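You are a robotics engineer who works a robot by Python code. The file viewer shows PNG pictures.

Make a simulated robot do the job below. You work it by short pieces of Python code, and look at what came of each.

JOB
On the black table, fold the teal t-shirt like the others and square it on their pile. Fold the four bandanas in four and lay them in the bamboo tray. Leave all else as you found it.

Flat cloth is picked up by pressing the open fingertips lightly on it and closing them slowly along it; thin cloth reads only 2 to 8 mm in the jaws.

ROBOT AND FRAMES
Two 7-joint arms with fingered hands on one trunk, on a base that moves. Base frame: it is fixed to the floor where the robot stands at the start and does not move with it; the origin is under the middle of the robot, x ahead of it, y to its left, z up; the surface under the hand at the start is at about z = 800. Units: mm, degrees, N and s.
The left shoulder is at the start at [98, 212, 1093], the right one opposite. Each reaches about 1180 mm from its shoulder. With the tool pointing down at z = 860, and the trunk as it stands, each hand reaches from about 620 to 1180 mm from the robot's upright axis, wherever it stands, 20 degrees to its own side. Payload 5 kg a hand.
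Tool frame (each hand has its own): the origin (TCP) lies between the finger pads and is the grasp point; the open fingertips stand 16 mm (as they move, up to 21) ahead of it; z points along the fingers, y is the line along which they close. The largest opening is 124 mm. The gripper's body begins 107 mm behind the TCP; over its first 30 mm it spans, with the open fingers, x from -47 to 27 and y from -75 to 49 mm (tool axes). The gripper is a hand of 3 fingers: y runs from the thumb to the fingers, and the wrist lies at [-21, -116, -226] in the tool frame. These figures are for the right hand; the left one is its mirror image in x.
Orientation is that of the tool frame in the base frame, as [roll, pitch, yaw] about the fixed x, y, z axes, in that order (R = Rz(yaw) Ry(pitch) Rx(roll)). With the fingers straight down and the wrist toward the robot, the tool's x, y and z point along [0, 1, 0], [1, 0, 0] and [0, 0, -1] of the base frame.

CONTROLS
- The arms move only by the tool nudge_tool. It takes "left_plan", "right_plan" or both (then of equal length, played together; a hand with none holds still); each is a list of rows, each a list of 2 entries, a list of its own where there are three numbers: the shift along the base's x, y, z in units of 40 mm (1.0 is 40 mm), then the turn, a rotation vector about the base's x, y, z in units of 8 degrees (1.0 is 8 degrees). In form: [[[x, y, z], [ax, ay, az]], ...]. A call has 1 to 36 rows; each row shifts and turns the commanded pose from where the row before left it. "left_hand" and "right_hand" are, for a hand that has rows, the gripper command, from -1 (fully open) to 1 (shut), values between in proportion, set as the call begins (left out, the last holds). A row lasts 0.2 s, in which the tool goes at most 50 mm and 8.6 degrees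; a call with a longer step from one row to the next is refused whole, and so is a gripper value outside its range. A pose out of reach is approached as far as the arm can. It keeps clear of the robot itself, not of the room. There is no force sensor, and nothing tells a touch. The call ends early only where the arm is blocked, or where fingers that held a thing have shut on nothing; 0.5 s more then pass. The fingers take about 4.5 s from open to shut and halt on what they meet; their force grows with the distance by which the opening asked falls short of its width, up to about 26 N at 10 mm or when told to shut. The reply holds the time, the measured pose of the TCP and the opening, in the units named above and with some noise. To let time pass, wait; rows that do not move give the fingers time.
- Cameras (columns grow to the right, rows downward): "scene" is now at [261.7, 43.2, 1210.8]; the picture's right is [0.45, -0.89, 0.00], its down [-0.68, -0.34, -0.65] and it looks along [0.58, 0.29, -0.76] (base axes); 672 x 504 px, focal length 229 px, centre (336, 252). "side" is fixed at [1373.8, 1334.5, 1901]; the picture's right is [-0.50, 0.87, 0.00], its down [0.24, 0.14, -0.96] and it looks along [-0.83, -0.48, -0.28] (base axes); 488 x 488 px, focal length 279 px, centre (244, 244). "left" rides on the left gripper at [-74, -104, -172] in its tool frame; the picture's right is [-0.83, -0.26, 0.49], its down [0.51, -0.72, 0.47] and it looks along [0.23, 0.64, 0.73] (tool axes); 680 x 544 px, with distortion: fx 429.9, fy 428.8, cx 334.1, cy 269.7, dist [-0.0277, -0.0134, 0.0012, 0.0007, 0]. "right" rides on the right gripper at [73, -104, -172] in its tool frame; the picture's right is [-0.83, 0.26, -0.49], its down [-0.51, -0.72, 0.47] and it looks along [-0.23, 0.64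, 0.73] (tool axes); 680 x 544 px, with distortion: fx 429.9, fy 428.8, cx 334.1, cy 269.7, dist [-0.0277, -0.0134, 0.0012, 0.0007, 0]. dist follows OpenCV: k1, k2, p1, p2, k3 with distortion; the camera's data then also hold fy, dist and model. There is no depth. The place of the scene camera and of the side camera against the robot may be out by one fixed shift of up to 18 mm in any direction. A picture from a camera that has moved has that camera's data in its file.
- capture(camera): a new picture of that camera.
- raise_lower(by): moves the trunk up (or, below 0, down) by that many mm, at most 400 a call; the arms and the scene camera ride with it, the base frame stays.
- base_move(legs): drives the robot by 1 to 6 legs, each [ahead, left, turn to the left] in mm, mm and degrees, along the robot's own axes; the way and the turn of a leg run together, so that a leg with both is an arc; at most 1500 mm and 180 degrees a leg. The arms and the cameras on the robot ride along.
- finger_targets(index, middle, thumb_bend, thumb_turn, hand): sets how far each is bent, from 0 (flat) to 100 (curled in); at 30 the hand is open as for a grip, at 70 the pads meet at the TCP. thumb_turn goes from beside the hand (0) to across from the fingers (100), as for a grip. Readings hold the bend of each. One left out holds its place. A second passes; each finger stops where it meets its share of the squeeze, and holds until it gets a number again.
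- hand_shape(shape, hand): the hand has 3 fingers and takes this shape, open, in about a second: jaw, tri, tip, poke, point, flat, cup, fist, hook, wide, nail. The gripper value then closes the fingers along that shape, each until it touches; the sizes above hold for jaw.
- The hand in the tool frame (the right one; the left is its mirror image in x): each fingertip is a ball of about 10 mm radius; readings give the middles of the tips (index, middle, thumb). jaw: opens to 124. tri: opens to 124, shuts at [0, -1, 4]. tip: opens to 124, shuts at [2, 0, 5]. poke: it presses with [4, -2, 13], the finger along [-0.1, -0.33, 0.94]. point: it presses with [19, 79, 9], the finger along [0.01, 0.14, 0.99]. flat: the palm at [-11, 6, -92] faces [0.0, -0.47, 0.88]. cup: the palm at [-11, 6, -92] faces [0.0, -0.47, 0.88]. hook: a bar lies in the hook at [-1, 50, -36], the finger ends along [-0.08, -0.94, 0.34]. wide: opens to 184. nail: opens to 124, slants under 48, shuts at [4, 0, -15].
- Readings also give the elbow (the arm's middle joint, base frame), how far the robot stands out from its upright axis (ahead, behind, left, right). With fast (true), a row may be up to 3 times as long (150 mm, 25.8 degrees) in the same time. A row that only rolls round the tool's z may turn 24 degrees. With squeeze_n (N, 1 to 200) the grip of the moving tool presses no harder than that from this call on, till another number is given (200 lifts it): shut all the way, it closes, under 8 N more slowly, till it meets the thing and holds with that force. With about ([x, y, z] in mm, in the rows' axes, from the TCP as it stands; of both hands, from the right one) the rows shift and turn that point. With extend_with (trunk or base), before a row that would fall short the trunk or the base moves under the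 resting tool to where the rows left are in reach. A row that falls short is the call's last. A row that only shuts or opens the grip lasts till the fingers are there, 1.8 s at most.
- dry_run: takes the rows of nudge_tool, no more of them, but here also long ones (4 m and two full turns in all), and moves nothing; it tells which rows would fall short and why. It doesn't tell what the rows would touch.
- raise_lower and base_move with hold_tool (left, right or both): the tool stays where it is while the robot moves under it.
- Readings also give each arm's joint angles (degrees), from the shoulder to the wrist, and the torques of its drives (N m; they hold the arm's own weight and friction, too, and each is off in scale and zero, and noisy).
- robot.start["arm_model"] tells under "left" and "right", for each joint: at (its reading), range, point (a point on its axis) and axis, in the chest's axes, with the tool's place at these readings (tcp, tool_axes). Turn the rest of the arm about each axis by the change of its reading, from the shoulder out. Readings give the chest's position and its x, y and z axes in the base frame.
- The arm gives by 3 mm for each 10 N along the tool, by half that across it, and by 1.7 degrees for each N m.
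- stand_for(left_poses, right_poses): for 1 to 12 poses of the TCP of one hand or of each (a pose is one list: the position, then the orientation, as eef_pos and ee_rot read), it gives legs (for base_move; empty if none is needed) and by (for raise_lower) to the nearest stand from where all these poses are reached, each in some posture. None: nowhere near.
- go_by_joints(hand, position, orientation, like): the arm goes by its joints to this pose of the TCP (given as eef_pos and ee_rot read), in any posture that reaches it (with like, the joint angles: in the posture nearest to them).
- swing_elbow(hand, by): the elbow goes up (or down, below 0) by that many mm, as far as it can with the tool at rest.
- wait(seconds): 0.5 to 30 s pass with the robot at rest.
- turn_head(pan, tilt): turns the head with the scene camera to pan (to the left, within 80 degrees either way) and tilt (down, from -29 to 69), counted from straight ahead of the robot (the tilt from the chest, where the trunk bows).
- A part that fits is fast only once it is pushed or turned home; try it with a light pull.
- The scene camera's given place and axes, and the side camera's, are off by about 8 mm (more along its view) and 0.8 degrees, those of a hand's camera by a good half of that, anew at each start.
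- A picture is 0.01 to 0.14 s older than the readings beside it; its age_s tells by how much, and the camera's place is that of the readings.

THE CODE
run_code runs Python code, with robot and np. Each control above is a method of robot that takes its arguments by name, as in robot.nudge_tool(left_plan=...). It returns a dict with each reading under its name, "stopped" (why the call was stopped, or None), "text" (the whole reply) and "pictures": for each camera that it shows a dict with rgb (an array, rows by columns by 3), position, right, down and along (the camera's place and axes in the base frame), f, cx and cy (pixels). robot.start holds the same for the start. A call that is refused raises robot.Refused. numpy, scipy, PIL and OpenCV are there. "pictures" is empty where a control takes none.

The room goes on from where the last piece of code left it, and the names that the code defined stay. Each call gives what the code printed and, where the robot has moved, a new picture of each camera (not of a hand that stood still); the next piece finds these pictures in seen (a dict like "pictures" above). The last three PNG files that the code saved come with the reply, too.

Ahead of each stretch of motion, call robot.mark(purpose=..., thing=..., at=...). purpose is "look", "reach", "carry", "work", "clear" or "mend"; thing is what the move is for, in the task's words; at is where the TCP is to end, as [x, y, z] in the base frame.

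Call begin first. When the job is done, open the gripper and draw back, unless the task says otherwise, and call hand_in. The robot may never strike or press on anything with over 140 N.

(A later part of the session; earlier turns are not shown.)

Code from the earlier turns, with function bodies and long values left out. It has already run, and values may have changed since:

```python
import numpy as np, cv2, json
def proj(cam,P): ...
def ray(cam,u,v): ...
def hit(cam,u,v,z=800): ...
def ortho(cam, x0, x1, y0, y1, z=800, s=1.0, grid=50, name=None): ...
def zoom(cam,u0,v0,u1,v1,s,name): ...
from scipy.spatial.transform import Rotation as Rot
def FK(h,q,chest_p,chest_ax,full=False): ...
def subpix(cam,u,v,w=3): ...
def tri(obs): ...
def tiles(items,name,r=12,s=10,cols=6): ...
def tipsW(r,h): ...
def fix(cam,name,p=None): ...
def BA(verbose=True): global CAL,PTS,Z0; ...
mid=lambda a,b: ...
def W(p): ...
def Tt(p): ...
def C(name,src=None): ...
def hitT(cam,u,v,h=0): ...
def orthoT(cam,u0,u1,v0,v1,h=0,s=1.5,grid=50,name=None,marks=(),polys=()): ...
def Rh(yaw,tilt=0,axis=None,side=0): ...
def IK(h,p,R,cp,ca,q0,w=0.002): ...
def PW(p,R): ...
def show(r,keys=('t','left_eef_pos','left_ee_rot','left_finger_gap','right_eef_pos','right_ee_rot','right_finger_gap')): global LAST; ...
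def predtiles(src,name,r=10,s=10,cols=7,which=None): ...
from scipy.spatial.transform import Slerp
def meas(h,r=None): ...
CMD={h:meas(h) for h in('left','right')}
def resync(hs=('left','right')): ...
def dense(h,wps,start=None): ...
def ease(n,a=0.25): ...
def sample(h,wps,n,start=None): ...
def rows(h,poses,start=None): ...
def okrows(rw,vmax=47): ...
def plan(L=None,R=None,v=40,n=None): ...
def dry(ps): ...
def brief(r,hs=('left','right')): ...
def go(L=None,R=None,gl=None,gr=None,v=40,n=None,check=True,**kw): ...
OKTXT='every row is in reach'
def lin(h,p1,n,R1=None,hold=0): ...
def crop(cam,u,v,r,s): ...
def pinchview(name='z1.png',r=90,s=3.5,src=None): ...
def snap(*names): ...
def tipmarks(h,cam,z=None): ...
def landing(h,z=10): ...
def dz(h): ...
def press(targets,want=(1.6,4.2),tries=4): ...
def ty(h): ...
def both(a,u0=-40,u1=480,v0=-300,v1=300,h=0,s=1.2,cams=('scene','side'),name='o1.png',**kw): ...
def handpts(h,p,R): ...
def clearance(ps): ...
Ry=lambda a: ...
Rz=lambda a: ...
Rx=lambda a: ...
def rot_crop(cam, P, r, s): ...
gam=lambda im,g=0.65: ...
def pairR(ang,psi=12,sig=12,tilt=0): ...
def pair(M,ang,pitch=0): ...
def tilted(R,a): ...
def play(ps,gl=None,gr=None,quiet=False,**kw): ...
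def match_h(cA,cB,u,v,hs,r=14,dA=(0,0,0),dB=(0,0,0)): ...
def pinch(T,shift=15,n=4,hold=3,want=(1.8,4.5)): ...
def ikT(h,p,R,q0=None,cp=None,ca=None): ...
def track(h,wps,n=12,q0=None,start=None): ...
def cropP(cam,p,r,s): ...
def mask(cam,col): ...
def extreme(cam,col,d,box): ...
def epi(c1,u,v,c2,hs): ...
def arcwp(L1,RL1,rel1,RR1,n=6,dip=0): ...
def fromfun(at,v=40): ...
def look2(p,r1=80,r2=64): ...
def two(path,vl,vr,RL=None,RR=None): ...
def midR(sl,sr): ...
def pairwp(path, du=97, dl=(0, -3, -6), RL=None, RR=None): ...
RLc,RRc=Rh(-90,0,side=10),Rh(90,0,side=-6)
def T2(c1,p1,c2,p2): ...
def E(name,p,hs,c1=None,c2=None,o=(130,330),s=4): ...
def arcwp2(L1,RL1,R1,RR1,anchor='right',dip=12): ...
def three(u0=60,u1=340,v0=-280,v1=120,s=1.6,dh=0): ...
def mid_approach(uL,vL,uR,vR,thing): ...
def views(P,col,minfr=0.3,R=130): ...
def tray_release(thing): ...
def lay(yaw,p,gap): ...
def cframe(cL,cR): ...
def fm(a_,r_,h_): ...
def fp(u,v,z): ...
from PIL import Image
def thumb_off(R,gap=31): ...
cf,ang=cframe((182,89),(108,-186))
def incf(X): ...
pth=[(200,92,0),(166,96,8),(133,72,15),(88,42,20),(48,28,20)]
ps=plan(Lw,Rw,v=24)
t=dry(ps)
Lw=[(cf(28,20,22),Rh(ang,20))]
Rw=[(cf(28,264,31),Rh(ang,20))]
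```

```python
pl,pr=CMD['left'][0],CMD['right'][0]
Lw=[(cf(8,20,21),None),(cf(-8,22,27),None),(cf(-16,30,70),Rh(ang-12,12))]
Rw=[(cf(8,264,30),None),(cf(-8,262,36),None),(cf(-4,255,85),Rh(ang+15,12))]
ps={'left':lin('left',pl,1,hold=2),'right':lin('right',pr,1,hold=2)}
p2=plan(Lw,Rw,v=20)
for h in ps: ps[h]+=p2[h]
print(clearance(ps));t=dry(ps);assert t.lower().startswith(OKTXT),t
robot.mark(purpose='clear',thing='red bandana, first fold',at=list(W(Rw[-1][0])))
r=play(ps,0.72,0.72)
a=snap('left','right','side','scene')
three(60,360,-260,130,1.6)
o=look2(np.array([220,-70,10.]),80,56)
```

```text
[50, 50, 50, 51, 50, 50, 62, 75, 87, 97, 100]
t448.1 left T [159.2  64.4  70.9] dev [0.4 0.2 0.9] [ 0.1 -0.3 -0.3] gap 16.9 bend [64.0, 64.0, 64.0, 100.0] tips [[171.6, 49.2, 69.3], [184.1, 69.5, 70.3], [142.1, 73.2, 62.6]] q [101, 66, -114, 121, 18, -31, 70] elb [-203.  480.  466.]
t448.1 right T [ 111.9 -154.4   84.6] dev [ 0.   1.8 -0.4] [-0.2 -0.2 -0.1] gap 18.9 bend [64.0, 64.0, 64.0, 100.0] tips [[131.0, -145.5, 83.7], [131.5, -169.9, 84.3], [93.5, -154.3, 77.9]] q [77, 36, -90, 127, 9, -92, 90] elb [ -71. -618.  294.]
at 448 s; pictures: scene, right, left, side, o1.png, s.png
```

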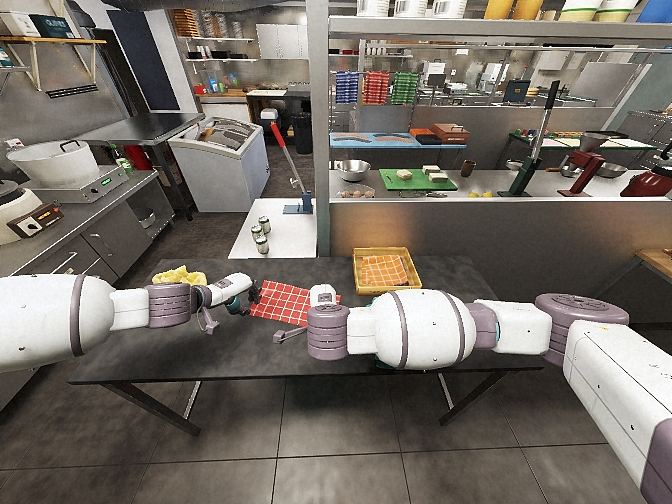

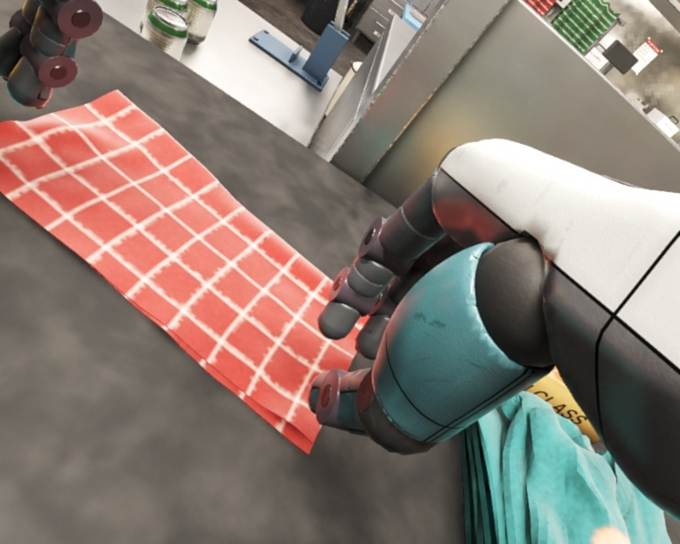

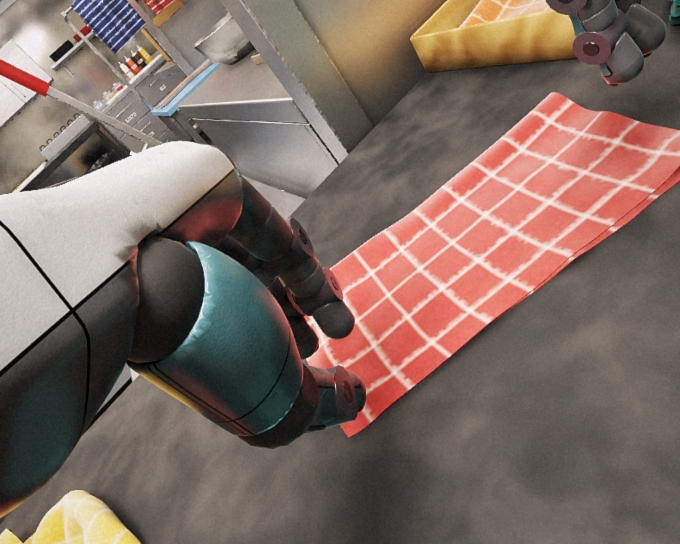

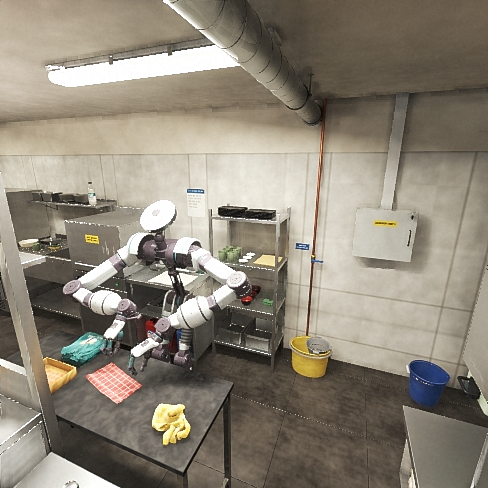

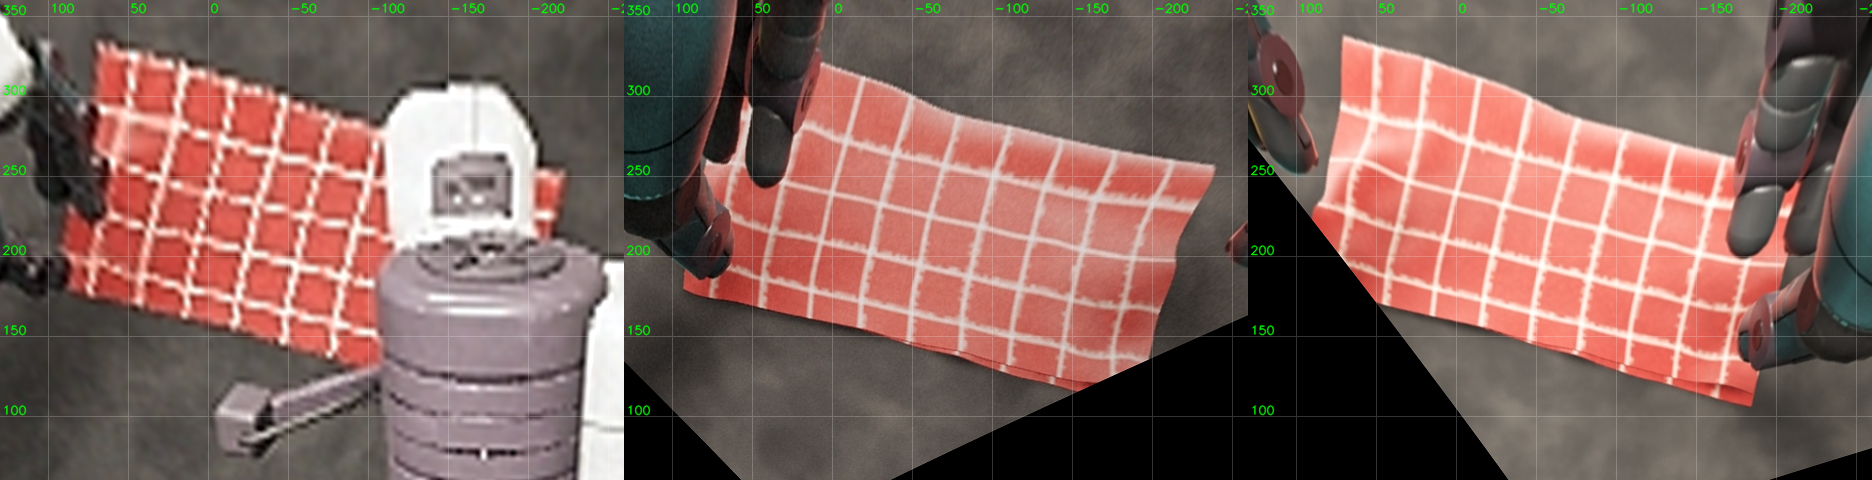

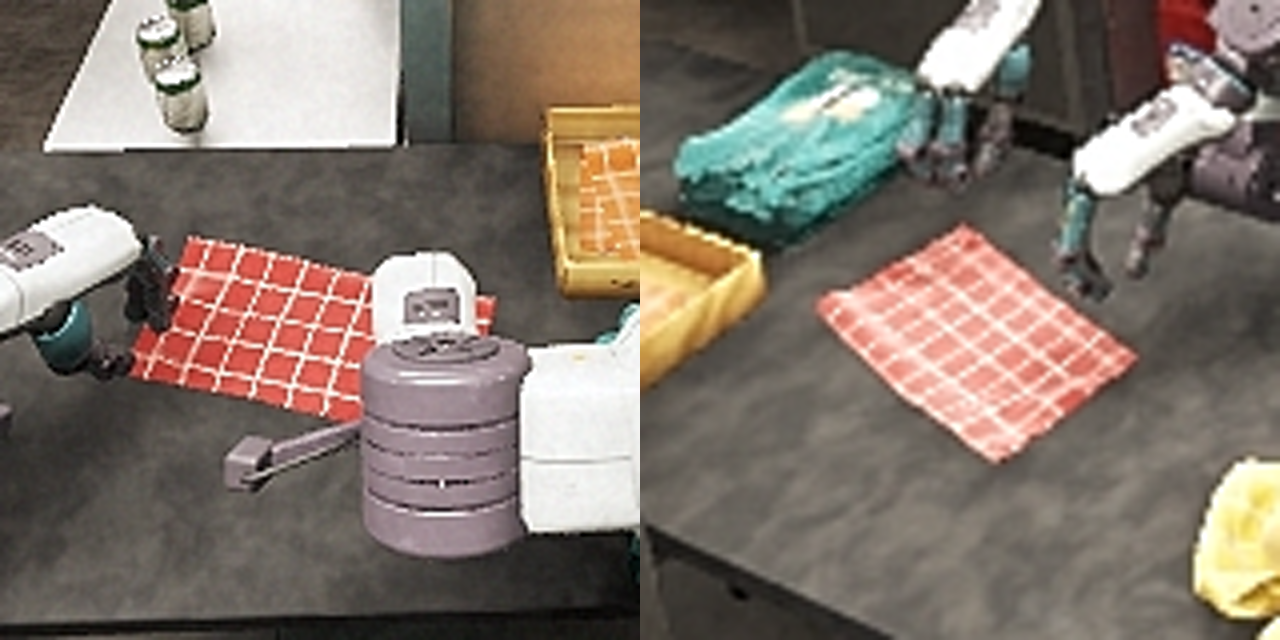

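```python
def mid_approach2(pL,pR,thing,run=True):
    pL=np.array(pL,float);pR=np.array(pR,float);d=pR-pL;da=np.degrees(np.arctan2(d[1],d[0]))
    ea=np.r_[d/np.linalg.norm(d),0];el=np.array([-ea[1],ea[0],0]);z=np.array([0,0,1.])
    PL=np.r_[pL,0];PR=np.r_[pR,0]
    RL,RR=Rh(-90+da,1,side=2),Rh(90+da,1,side=0)
    l0,r0=CMD['left'][0],CMD['right'][0]
    L=[(np.array([pL[0]-15,(l0[1]+pL[1])/2+30,85.]),Rh(-62+da)),(PL-4*ea+24*el+68*z,Rh(-88+da,1,side=2)),(PL+42*z,RL)]
    R=[(np.array([(r0[0]+2*pR[0])/3,(2*r0[1]+pR[1])/3,98.]),Rh(55+da,4)),(PR-16*el+75*z,Rh(88+da,1)),(PR+50*z,RR)]
    ps=plan(L,R,v=34);print(da,len(ps['left']),clearance(ps))
    t=dry(ps);print(t)
    if not run: return ps,RL,RR
    assert min(clearance(ps))>10 and t.lower().startswith(OKTXT)
    robot.mark(purpose='reach',thing=thing+', middle line',at=list(W(PR+18*z)))
    r=play(ps,0.17,0.17)
    a=snap('left','right')
    Image.fromarray(np.hstack([orthoT(C('left',a),pL[0]-70,pR[0]+70,pL[1]-170,pL[1]+170,h=0,s=2,grid=20,marks=landing('left')),orthoT(C('right',a),pL[0]-70,pR[0]+70,pL[1]-170,pL[1]+170,h=8,s=2,grid=20,marks=landing('right'))])).save('o1.png')
    return a,RL,RR
ps,RLm,RRm=mid_approach2((164,-52),(259,-71),'red bandana',run=False)
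```

```text
-11.309932474020213 13 [108, 124, 125, 108, 90, 73, 60, 52, 44, 36, 24, 19, 18]
every row is in reach
left fingertips at the last pose, as now bent (base frame): [[605.0, 129.0, 839.0], [629.0, 127.0, 840.0], [615.0, 167.0, 839.0]]
right fingertips at the last pose, as now bent (base frame): [[702.0, 162.0, 846.0], [727.0, 162.0, 847.0], [709.0, 124.0, 847.0]]
at 448 s; pictures: scene, side
```

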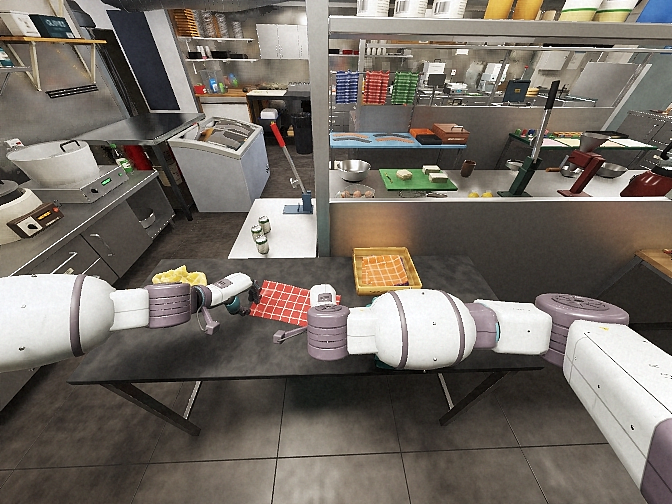

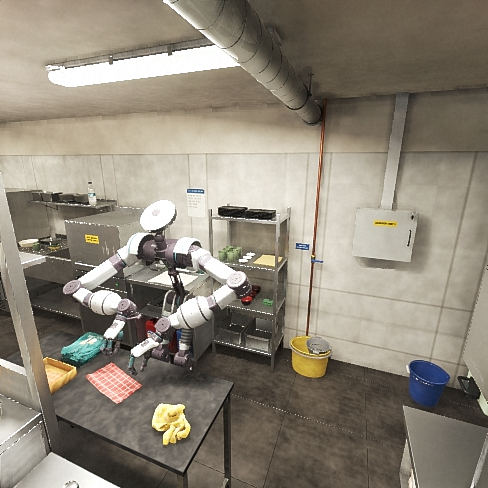

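```python
a,RLm,RRm=mid_approach2((164,-52),(259,-71),'red bandana')
```

```text
-11.309932474020213 13 [108, 124, 125, 108, 90, 73, 60, 52, 44, 36, 24, 19, 18]
every row is in reach
left fingertips at the last pose, as now bent (base frame): [[605.0, 129.0, 839.0], [629.0, 127.0, 840.0], [615.0, 167.0, 839.0]]
right fingertips at the last pose, as now bent (base frame): [[702.0, 162.0, 846.0], [727.0, 162.0, 847.0], [709.0, 124.0, 847.0]]
t451.4 left T [164.9 -52.4  42.7] dev [ 0.9 -0.4  0.7] [ 0.   0.1 -0.3] gap 48.0 bend [53.0, 53.0, 56.0, 100.0] tips [[149.9, -85.4, 37.7], [173.3, -89.4, 38.7], [172.2, -17.0, 38.2]] q [106, 43, -115, 96, 124, -41, -74] elb [-52. 361. 473.]
t451.4 right T [259.8 -69.7  50.1] dev [0.8 1.3 0.1] [ 0.2  0.1 -0.2] gap 50.8 bend [53.0, 54.0, 54.0, 100.0] tips [[257.7, -33.9, 45.6], [282.6, -39.5, 46.8], [252.7, -105.5, 46.3]] q [95, 25, -99, 83, 97, -39, -29] elb [  15. -541.  400.]
at 451 s; pictures: scene, right, left, side, o1.png
```

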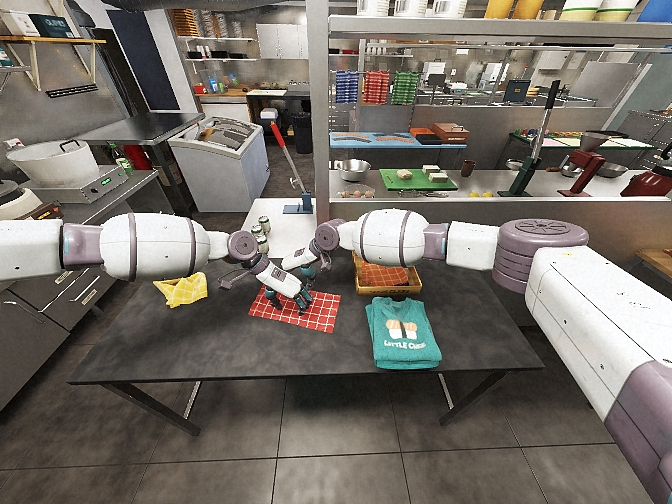

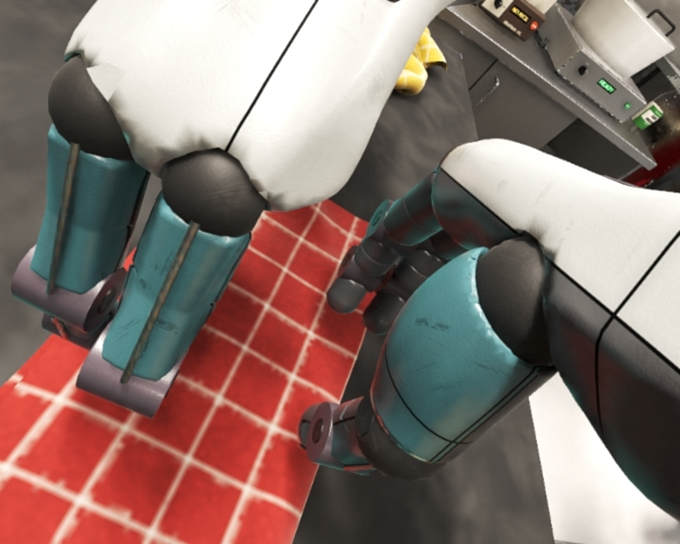

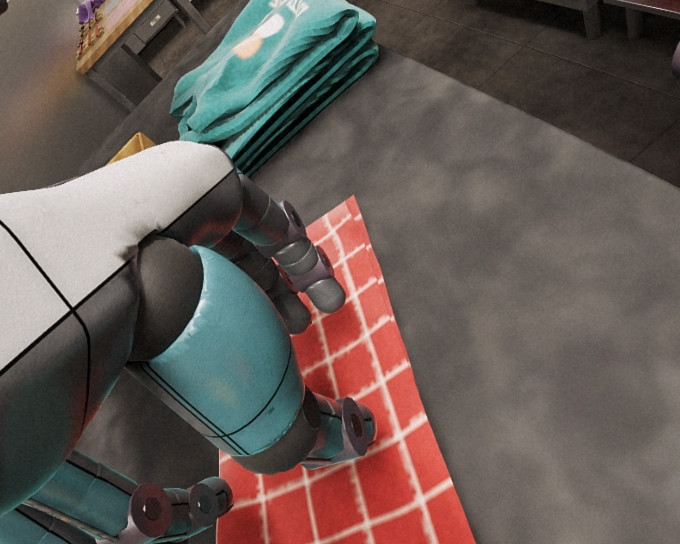

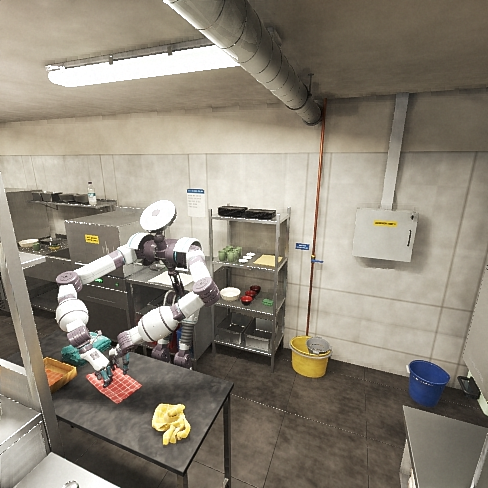

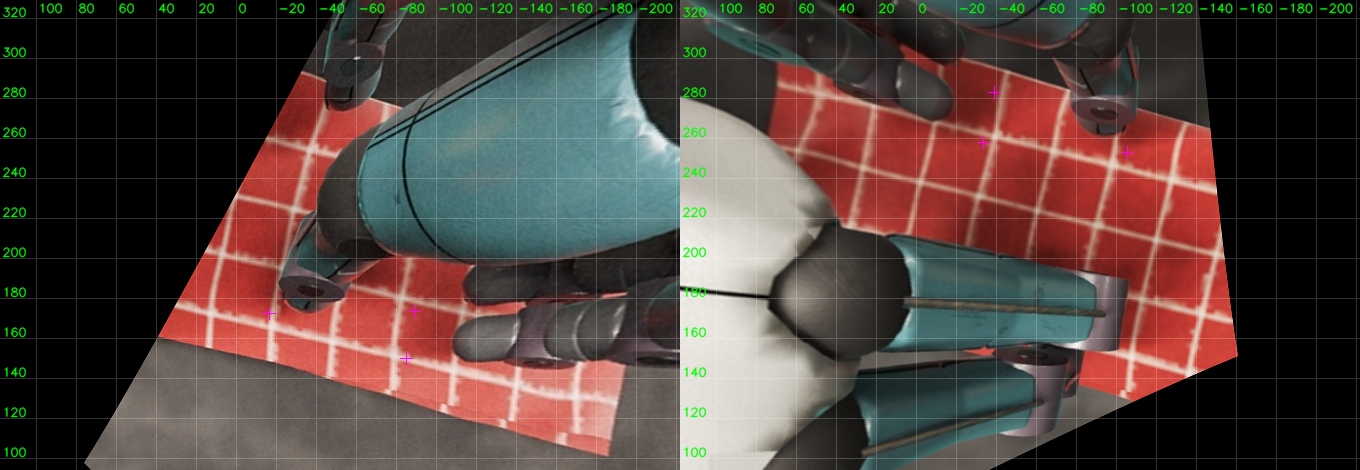

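```python
pL=np.array([163.,-51.,9.3]);pR=np.array([258.,-70.,16.])
robot.mark(purpose='reach',thing='red bandana, middle line',at=list(W(pR)))
r=pinch({'left':(pL,RLm,0),'right':(pR,RRm,0)},shift=0,n=1,hold=3,want=(2,5.5))
robot.mark(purpose='work',thing='red bandana, second fold',at=list(W(pR+[0,0,54])))
r=go([(np.array([163.,-51.,64.]),None)],[(np.array([258.,-70.,70.]),None)],v=20)
a=snap('left','right','side','scene')
o=look2(np.array([220,-70,30.]),80,56)
```

```text
{'left': (np.float64(9.3), np.float64(2.7)), 'right': (np.float64(16.0), np.float64(2.1))}
t452.6 left T [163.1 -51.1  12. ] dev [ 0.1 -0.1  2.7] [ 0.1 -0.  -0.3] gap 48.2 bend [53.0, 53.0, 56.0, 100.0] tips [[148.1, -84.1, 7.0], [171.5, -88.1, 8.0], [170.4, -15.7, 7.5]] q [103, 42, -115, 94, 124, -40, -76] elb [-50. 354. 456.]
t452.6 right T [258.  -68.   18.1] dev [0.  2.  2.1] [ 0.1 -0.  -0.2] gap 51.1 bend [53.0, 54.0, 53.0, 100.0] tips [[255.9, -32.2, 13.6], [280.8, -37.8, 14.8], [250.9, -103.9, 14.4]] q [93, 24, -98, 80, 96, -38, -31] elb [  12. -533.  380.]
t455.9 left T [164.3 -51.4  12.9] dev [ 1.3 -0.4  3.6] [-0.  -0.2 -0.2] gap 0.0 bend [69.0, 71.0, 70.0, 100.0] tips [[154.5, -55.6, 6.3], [179.0, -58.5, 8.1], [167.4, -38.4, 8.3]] q [103, 42, -115, 94, 125, -40, -76] elb [-50. 354. 456.]
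t455.9 right T [257.  -66.9  19. ] dev [-1.   3.1  3. ] [ 0.2  0.1 -0.2] gap 0.0 bend [70.0, 71.0, 70.0, 100.0] tips [[249.7, -61.7, 14.4], [272.1, -67.4, 15.4], [254.3, -78.6, 14.7]] q [93, 24, -98, 81, 96, -38, -30] elb [  12. -533.  380.]
t457.2 left T [164.2 -50.7  64.2] dev [1.2 0.3 0.2] [-0.  -0.1 -0.3] gap 0.0 bend [69.0, 71.0, 70.0, 100.0] tips [[155.3, -55.3, 57.6], [178.9, -57.9, 59.3], [167.3, -37.8, 59.6]] q [108, 44, -116, 98, 125, -42, -73] elb [-55. 366. 486.]
t457.2 right T [256.6 -67.3  69.2] dev [-1.4  2.7 -0.8] [ 0.2  0.2 -0.2] gap 0.0 bend [70.0, 72.0, 70.0, 100.0] tips [[249.4, -62.2, 64.6], [271.7, -67.9, 65.6], [253.9, -79.0, 64.9]] q [97, 26, -98, 84, 97, -40, -27] elb [  16. -545.  410.]
at 457 s; pictures: scene, right, left, side, s.png
```

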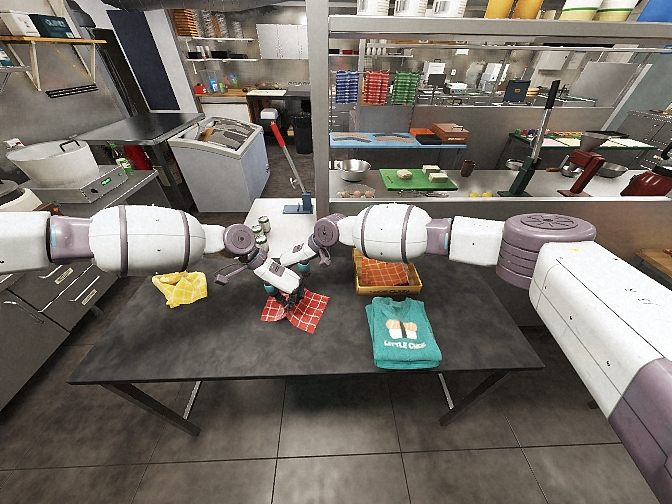

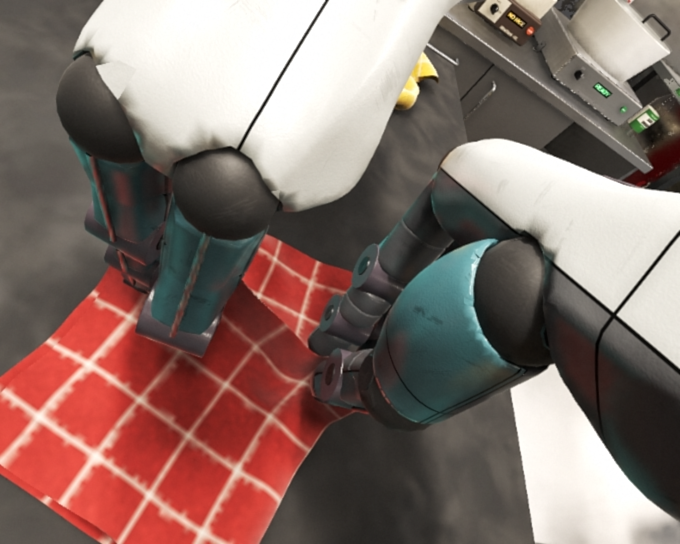

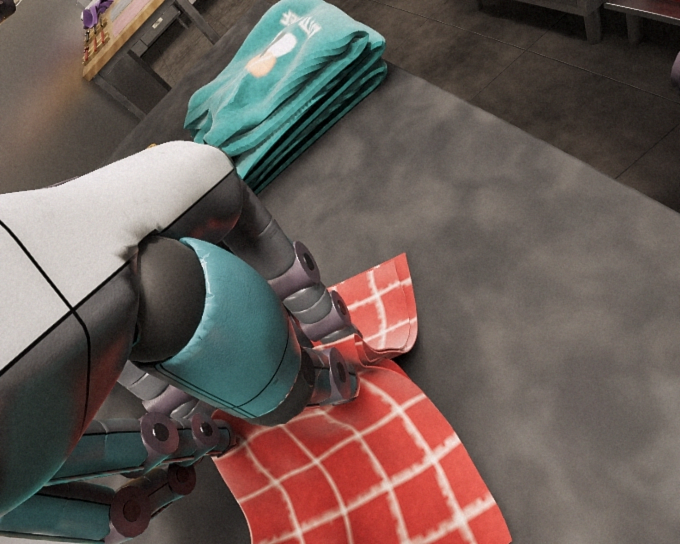

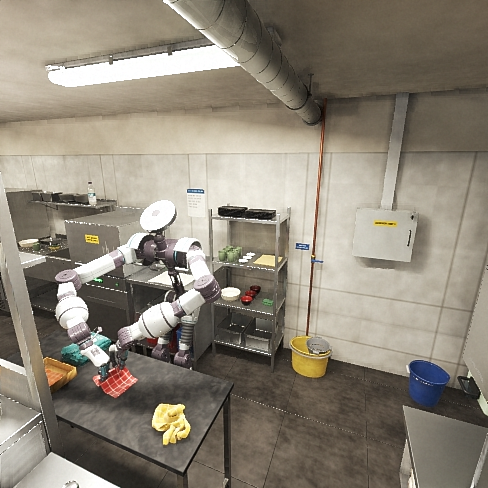

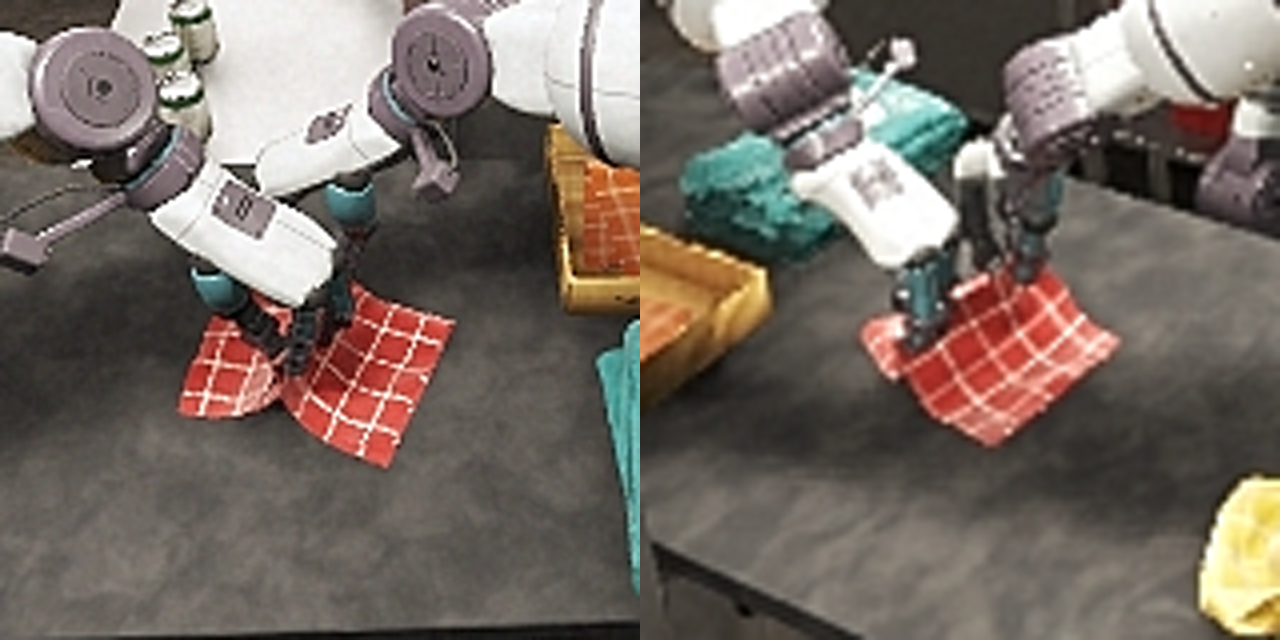

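```python
def halfR(R0,R1,s=.5): return Slerp([0,1],Rot.from_matrix([R0,R1]))(s).as_matrix()
L2,R2=pairwp([(335,-140,185)],RL=RLc,RR=RRc)
Lw=[(np.array([185.,-76.,136.]),halfR(RLm,RLc))]+L2
Rw=[(np.array([281.,-85.,142.]),halfR(RRm,RRc))]+R2
ps=plan(Lw,Rw,v=26);print(clearance(ps),[round(np.linalg.norm(l[0]-r_[0])) for l,r_ in zip(ps['left'],ps['right'])])
t=dry(ps);assert t.lower().startswith(OKTXT),t
robot.mark(purpose='work',thing='red bandana, second fold',at=list(W(Rw[-1][0])))
r=play(ps)
a=snap('left','right','side','scene')
o=look2(np.array([285,-140,110.]),80,56)
Image.fromarray(orthoT(C('scene',a),220,500,-540,-260,h=30,s=2.5)).save('o2.png')
```

```text
[18, 18, 19, 19, 20, 21, 22, 23, 23] [97, 96, 96, 96, 96, 96, 96, 97, 97]
t459.4 left T [ 239.8 -142.6  179.4] dev [1.8 0.4 0.4] [-0.1 -0.1 -0.1] gap 0.0 bend [69.0, 71.0, 70.0, 100.0] tips [[232.9, -148.7, 171.7], [256.9, -147.3, 176.2], [240.8, -129.3, 175.1]] q [120, 36, -118, 99, 117, -32, -48] elb [-17. 308. 573.]
t459.4 right T [ 333.4 -137.3  185.4] dev [-1.6  2.7  0.4] [0.4 0.1 0. ] gap 0.0 bend [70.0, 72.0, 70.0, 100.0] tips [[325.8, -133.8, 179.9], [348.5, -134.9, 183.4], [333.5, -149.4, 181.3]] q [101, 28, -90, 77, 108, -55, -52] elb [  16. -563.  453.]
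at 460 s; pictures: scene, right, left, side, s.png, o2.png
```

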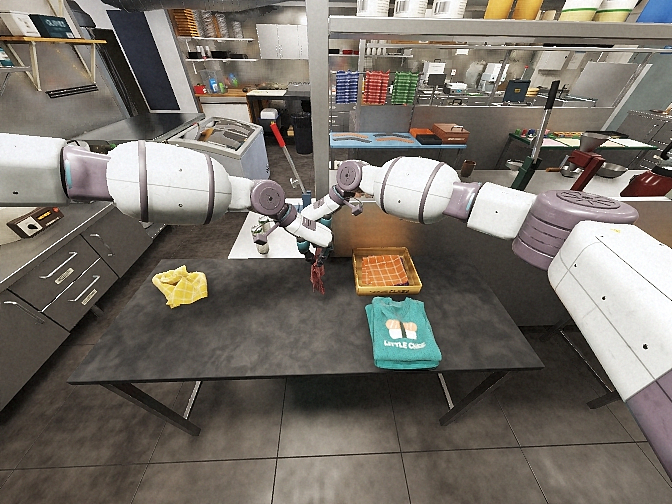

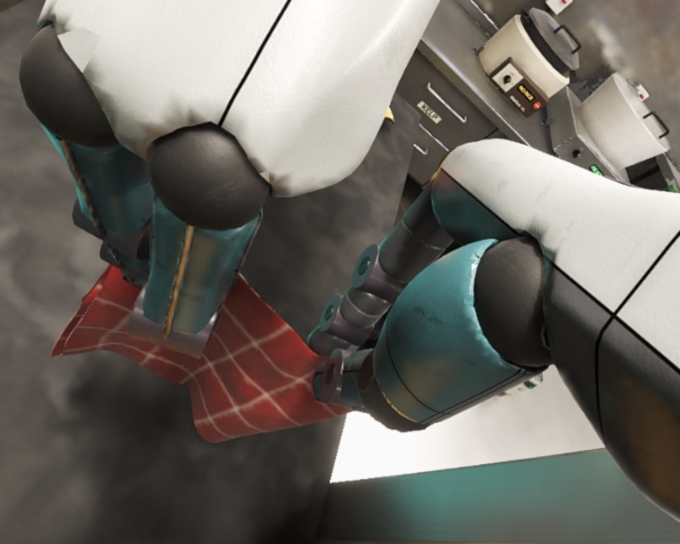

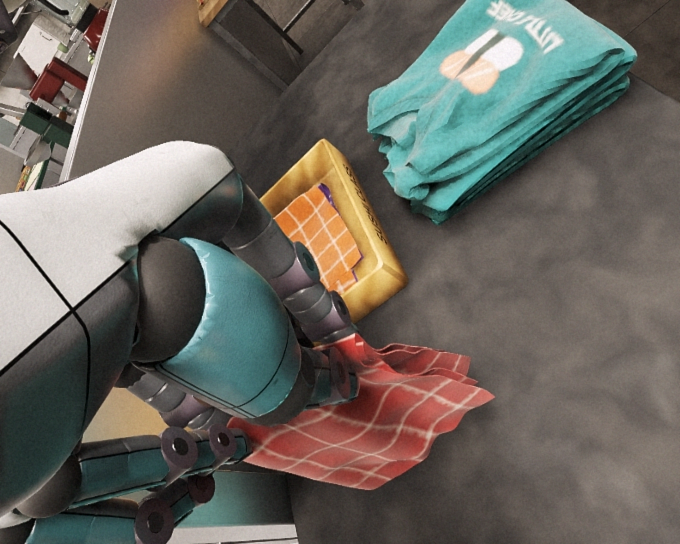

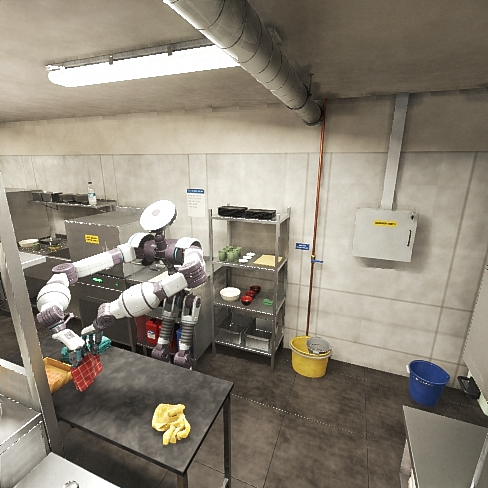

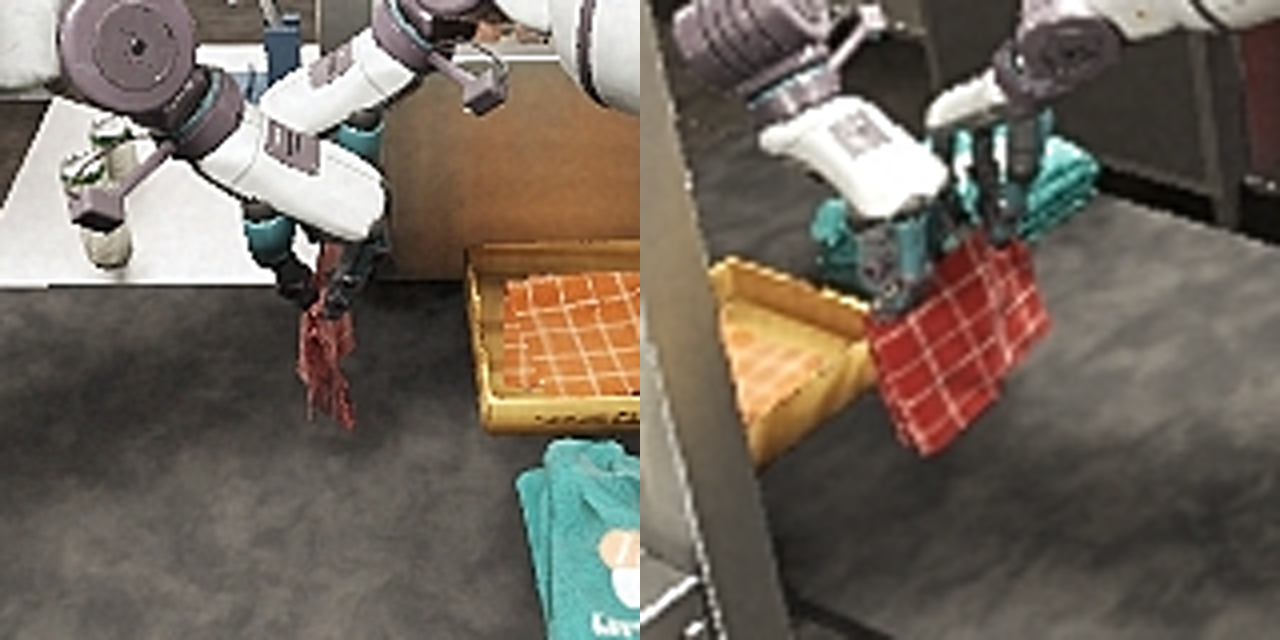

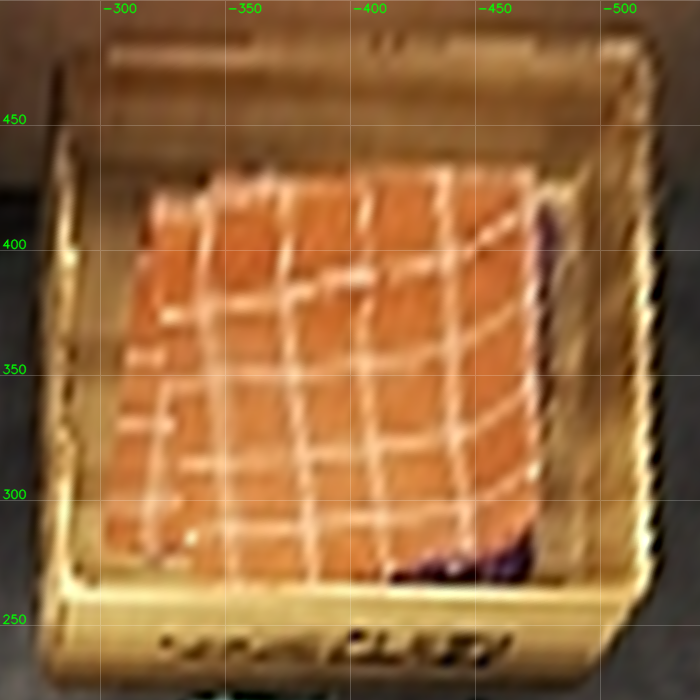

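```python
Lw,Rw=pairwp([(385,-212,165),(403,-280,143),(404,-345,124),(404,-402,95),(404,-447,64)])
ps=plan(Lw,Rw,v=26);print(len(ps['left']),clearance(ps))
t=dry(ps);assert t.lower().startswith(OKTXT),t
robot.mark(purpose='carry',thing='red bandana, into the tray',at=list(W(Rw[-1][0])))
r=play(ps)
a=snap('left','right','side','scene')
o=look2(np.array([355,-400,50.]),60,44)
```

```text
17 [23, 23, 23, 23, 23, 23, 23, 23, 23, 23, 23, 23, 23, 23, 23, 23, 23]
t464.0 left T [ 309.8 -449.4   59. ] dev [2.8 0.6 1. ] [-0.1 -0.2 -0.1] gap 0.0 bend [69.0, 71.0, 70.0, 100.0] tips [[303.0, -455.5, 51.3], [326.9, -454.1, 55.8], [310.8, -436.0, 54.7]] q [103, -2, -112, 58, 116, -33, -47] elb [ 53.   5. 444.]
t464.0 right T [ 403.8 -445.2   64. ] dev [-0.2  1.8  0. ] [ 0.4 -0.  -0.1] gap 0.0 bend [70.0, 72.0, 70.0, 100.0] tips [[396.2, -441.7, 58.5], [419.0, -442.8, 62.0], [403.9, -457.3, 59.9]] q [91, 36, -82, 48, 119, -68, -91] elb [ -27. -617.  388.]
at 464 s; pictures: scene, right, left, side, s.png
```

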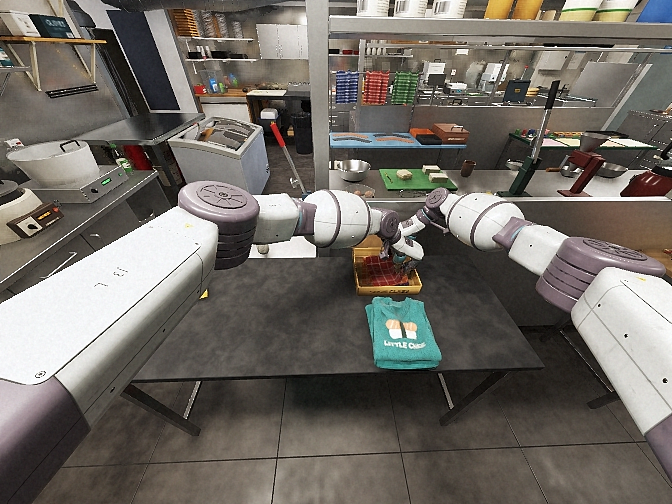

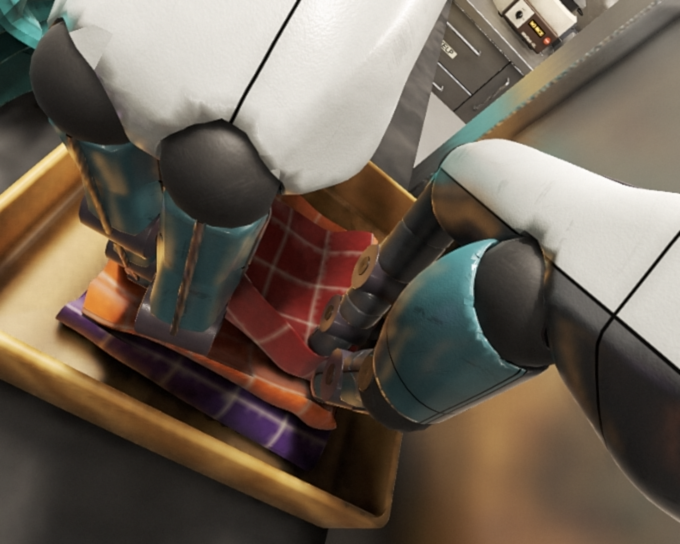

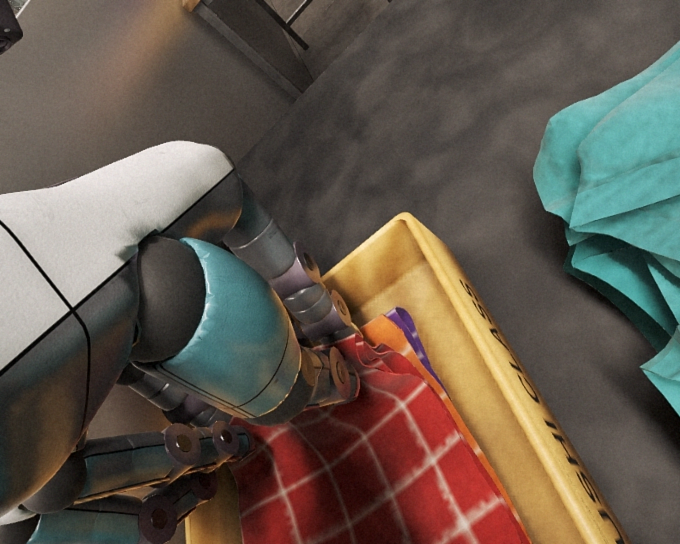

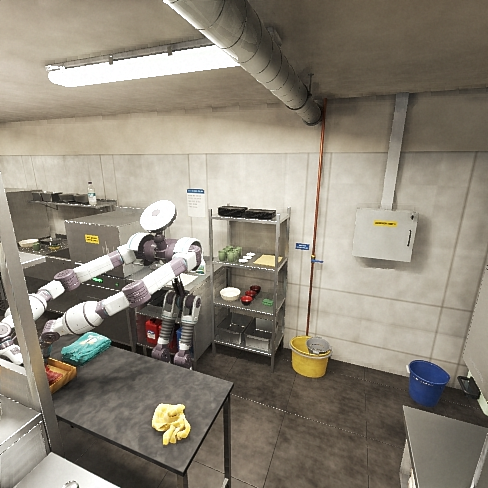

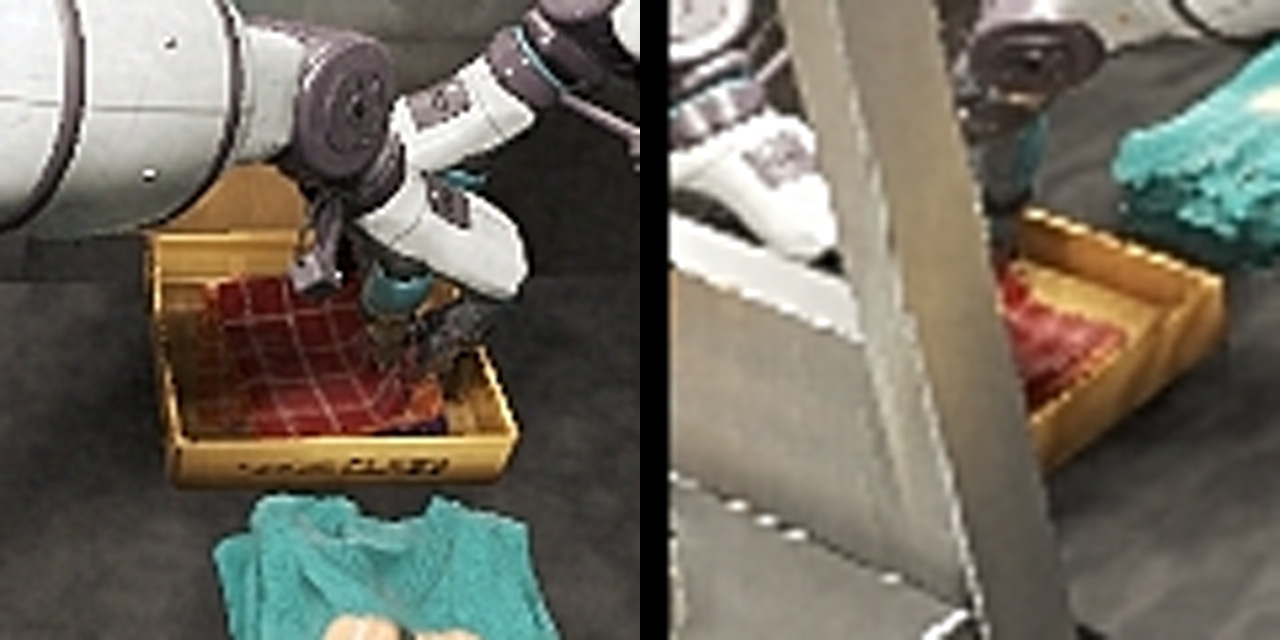

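```python
r=tray_release('red bandana')
a=snap('left','right','side','scene')
Image.fromarray(np.hstack([orthoT(C('scene',a),220,500,-540,-260,h=35,s=2.2),orthoT(C('left',a),220,500,-540,-260,h=31,s=2.2),orthoT(C('right',a),220,500,-540,-260,h=39,s=2.2)])).save('o2.png')
Image.fromarray(orthoT(C('side',a),170,470,210,530,h=5,s=3)).save('o3.png')
print(CMD)
```

```text
{'left': (array([ 303., -466.,  128.]), array([[ 9.84807753e-01,  2.22787165e-16,  1.73648178e-01],
       [ 2.19612151e-16, -1.00000000e+00,  3.74977469e-17],
       [ 1.73648178e-01,  1.20717801e-18, -9.84807753e-01]])), 'right': (array([ 402., -465.,  134.]), array([[-9.94521895e-01,  2.50002569e-16,  1.04528463e-01],
       [ 2.48913108e-16,  1.00000000e+00, -2.34676079e-17],
       [-1.04528463e-01,  2.67945473e-18, -9.94521895e-01]]))}
at 467 s; pictures: scene, right, left, side, o2.png, o3.png
```

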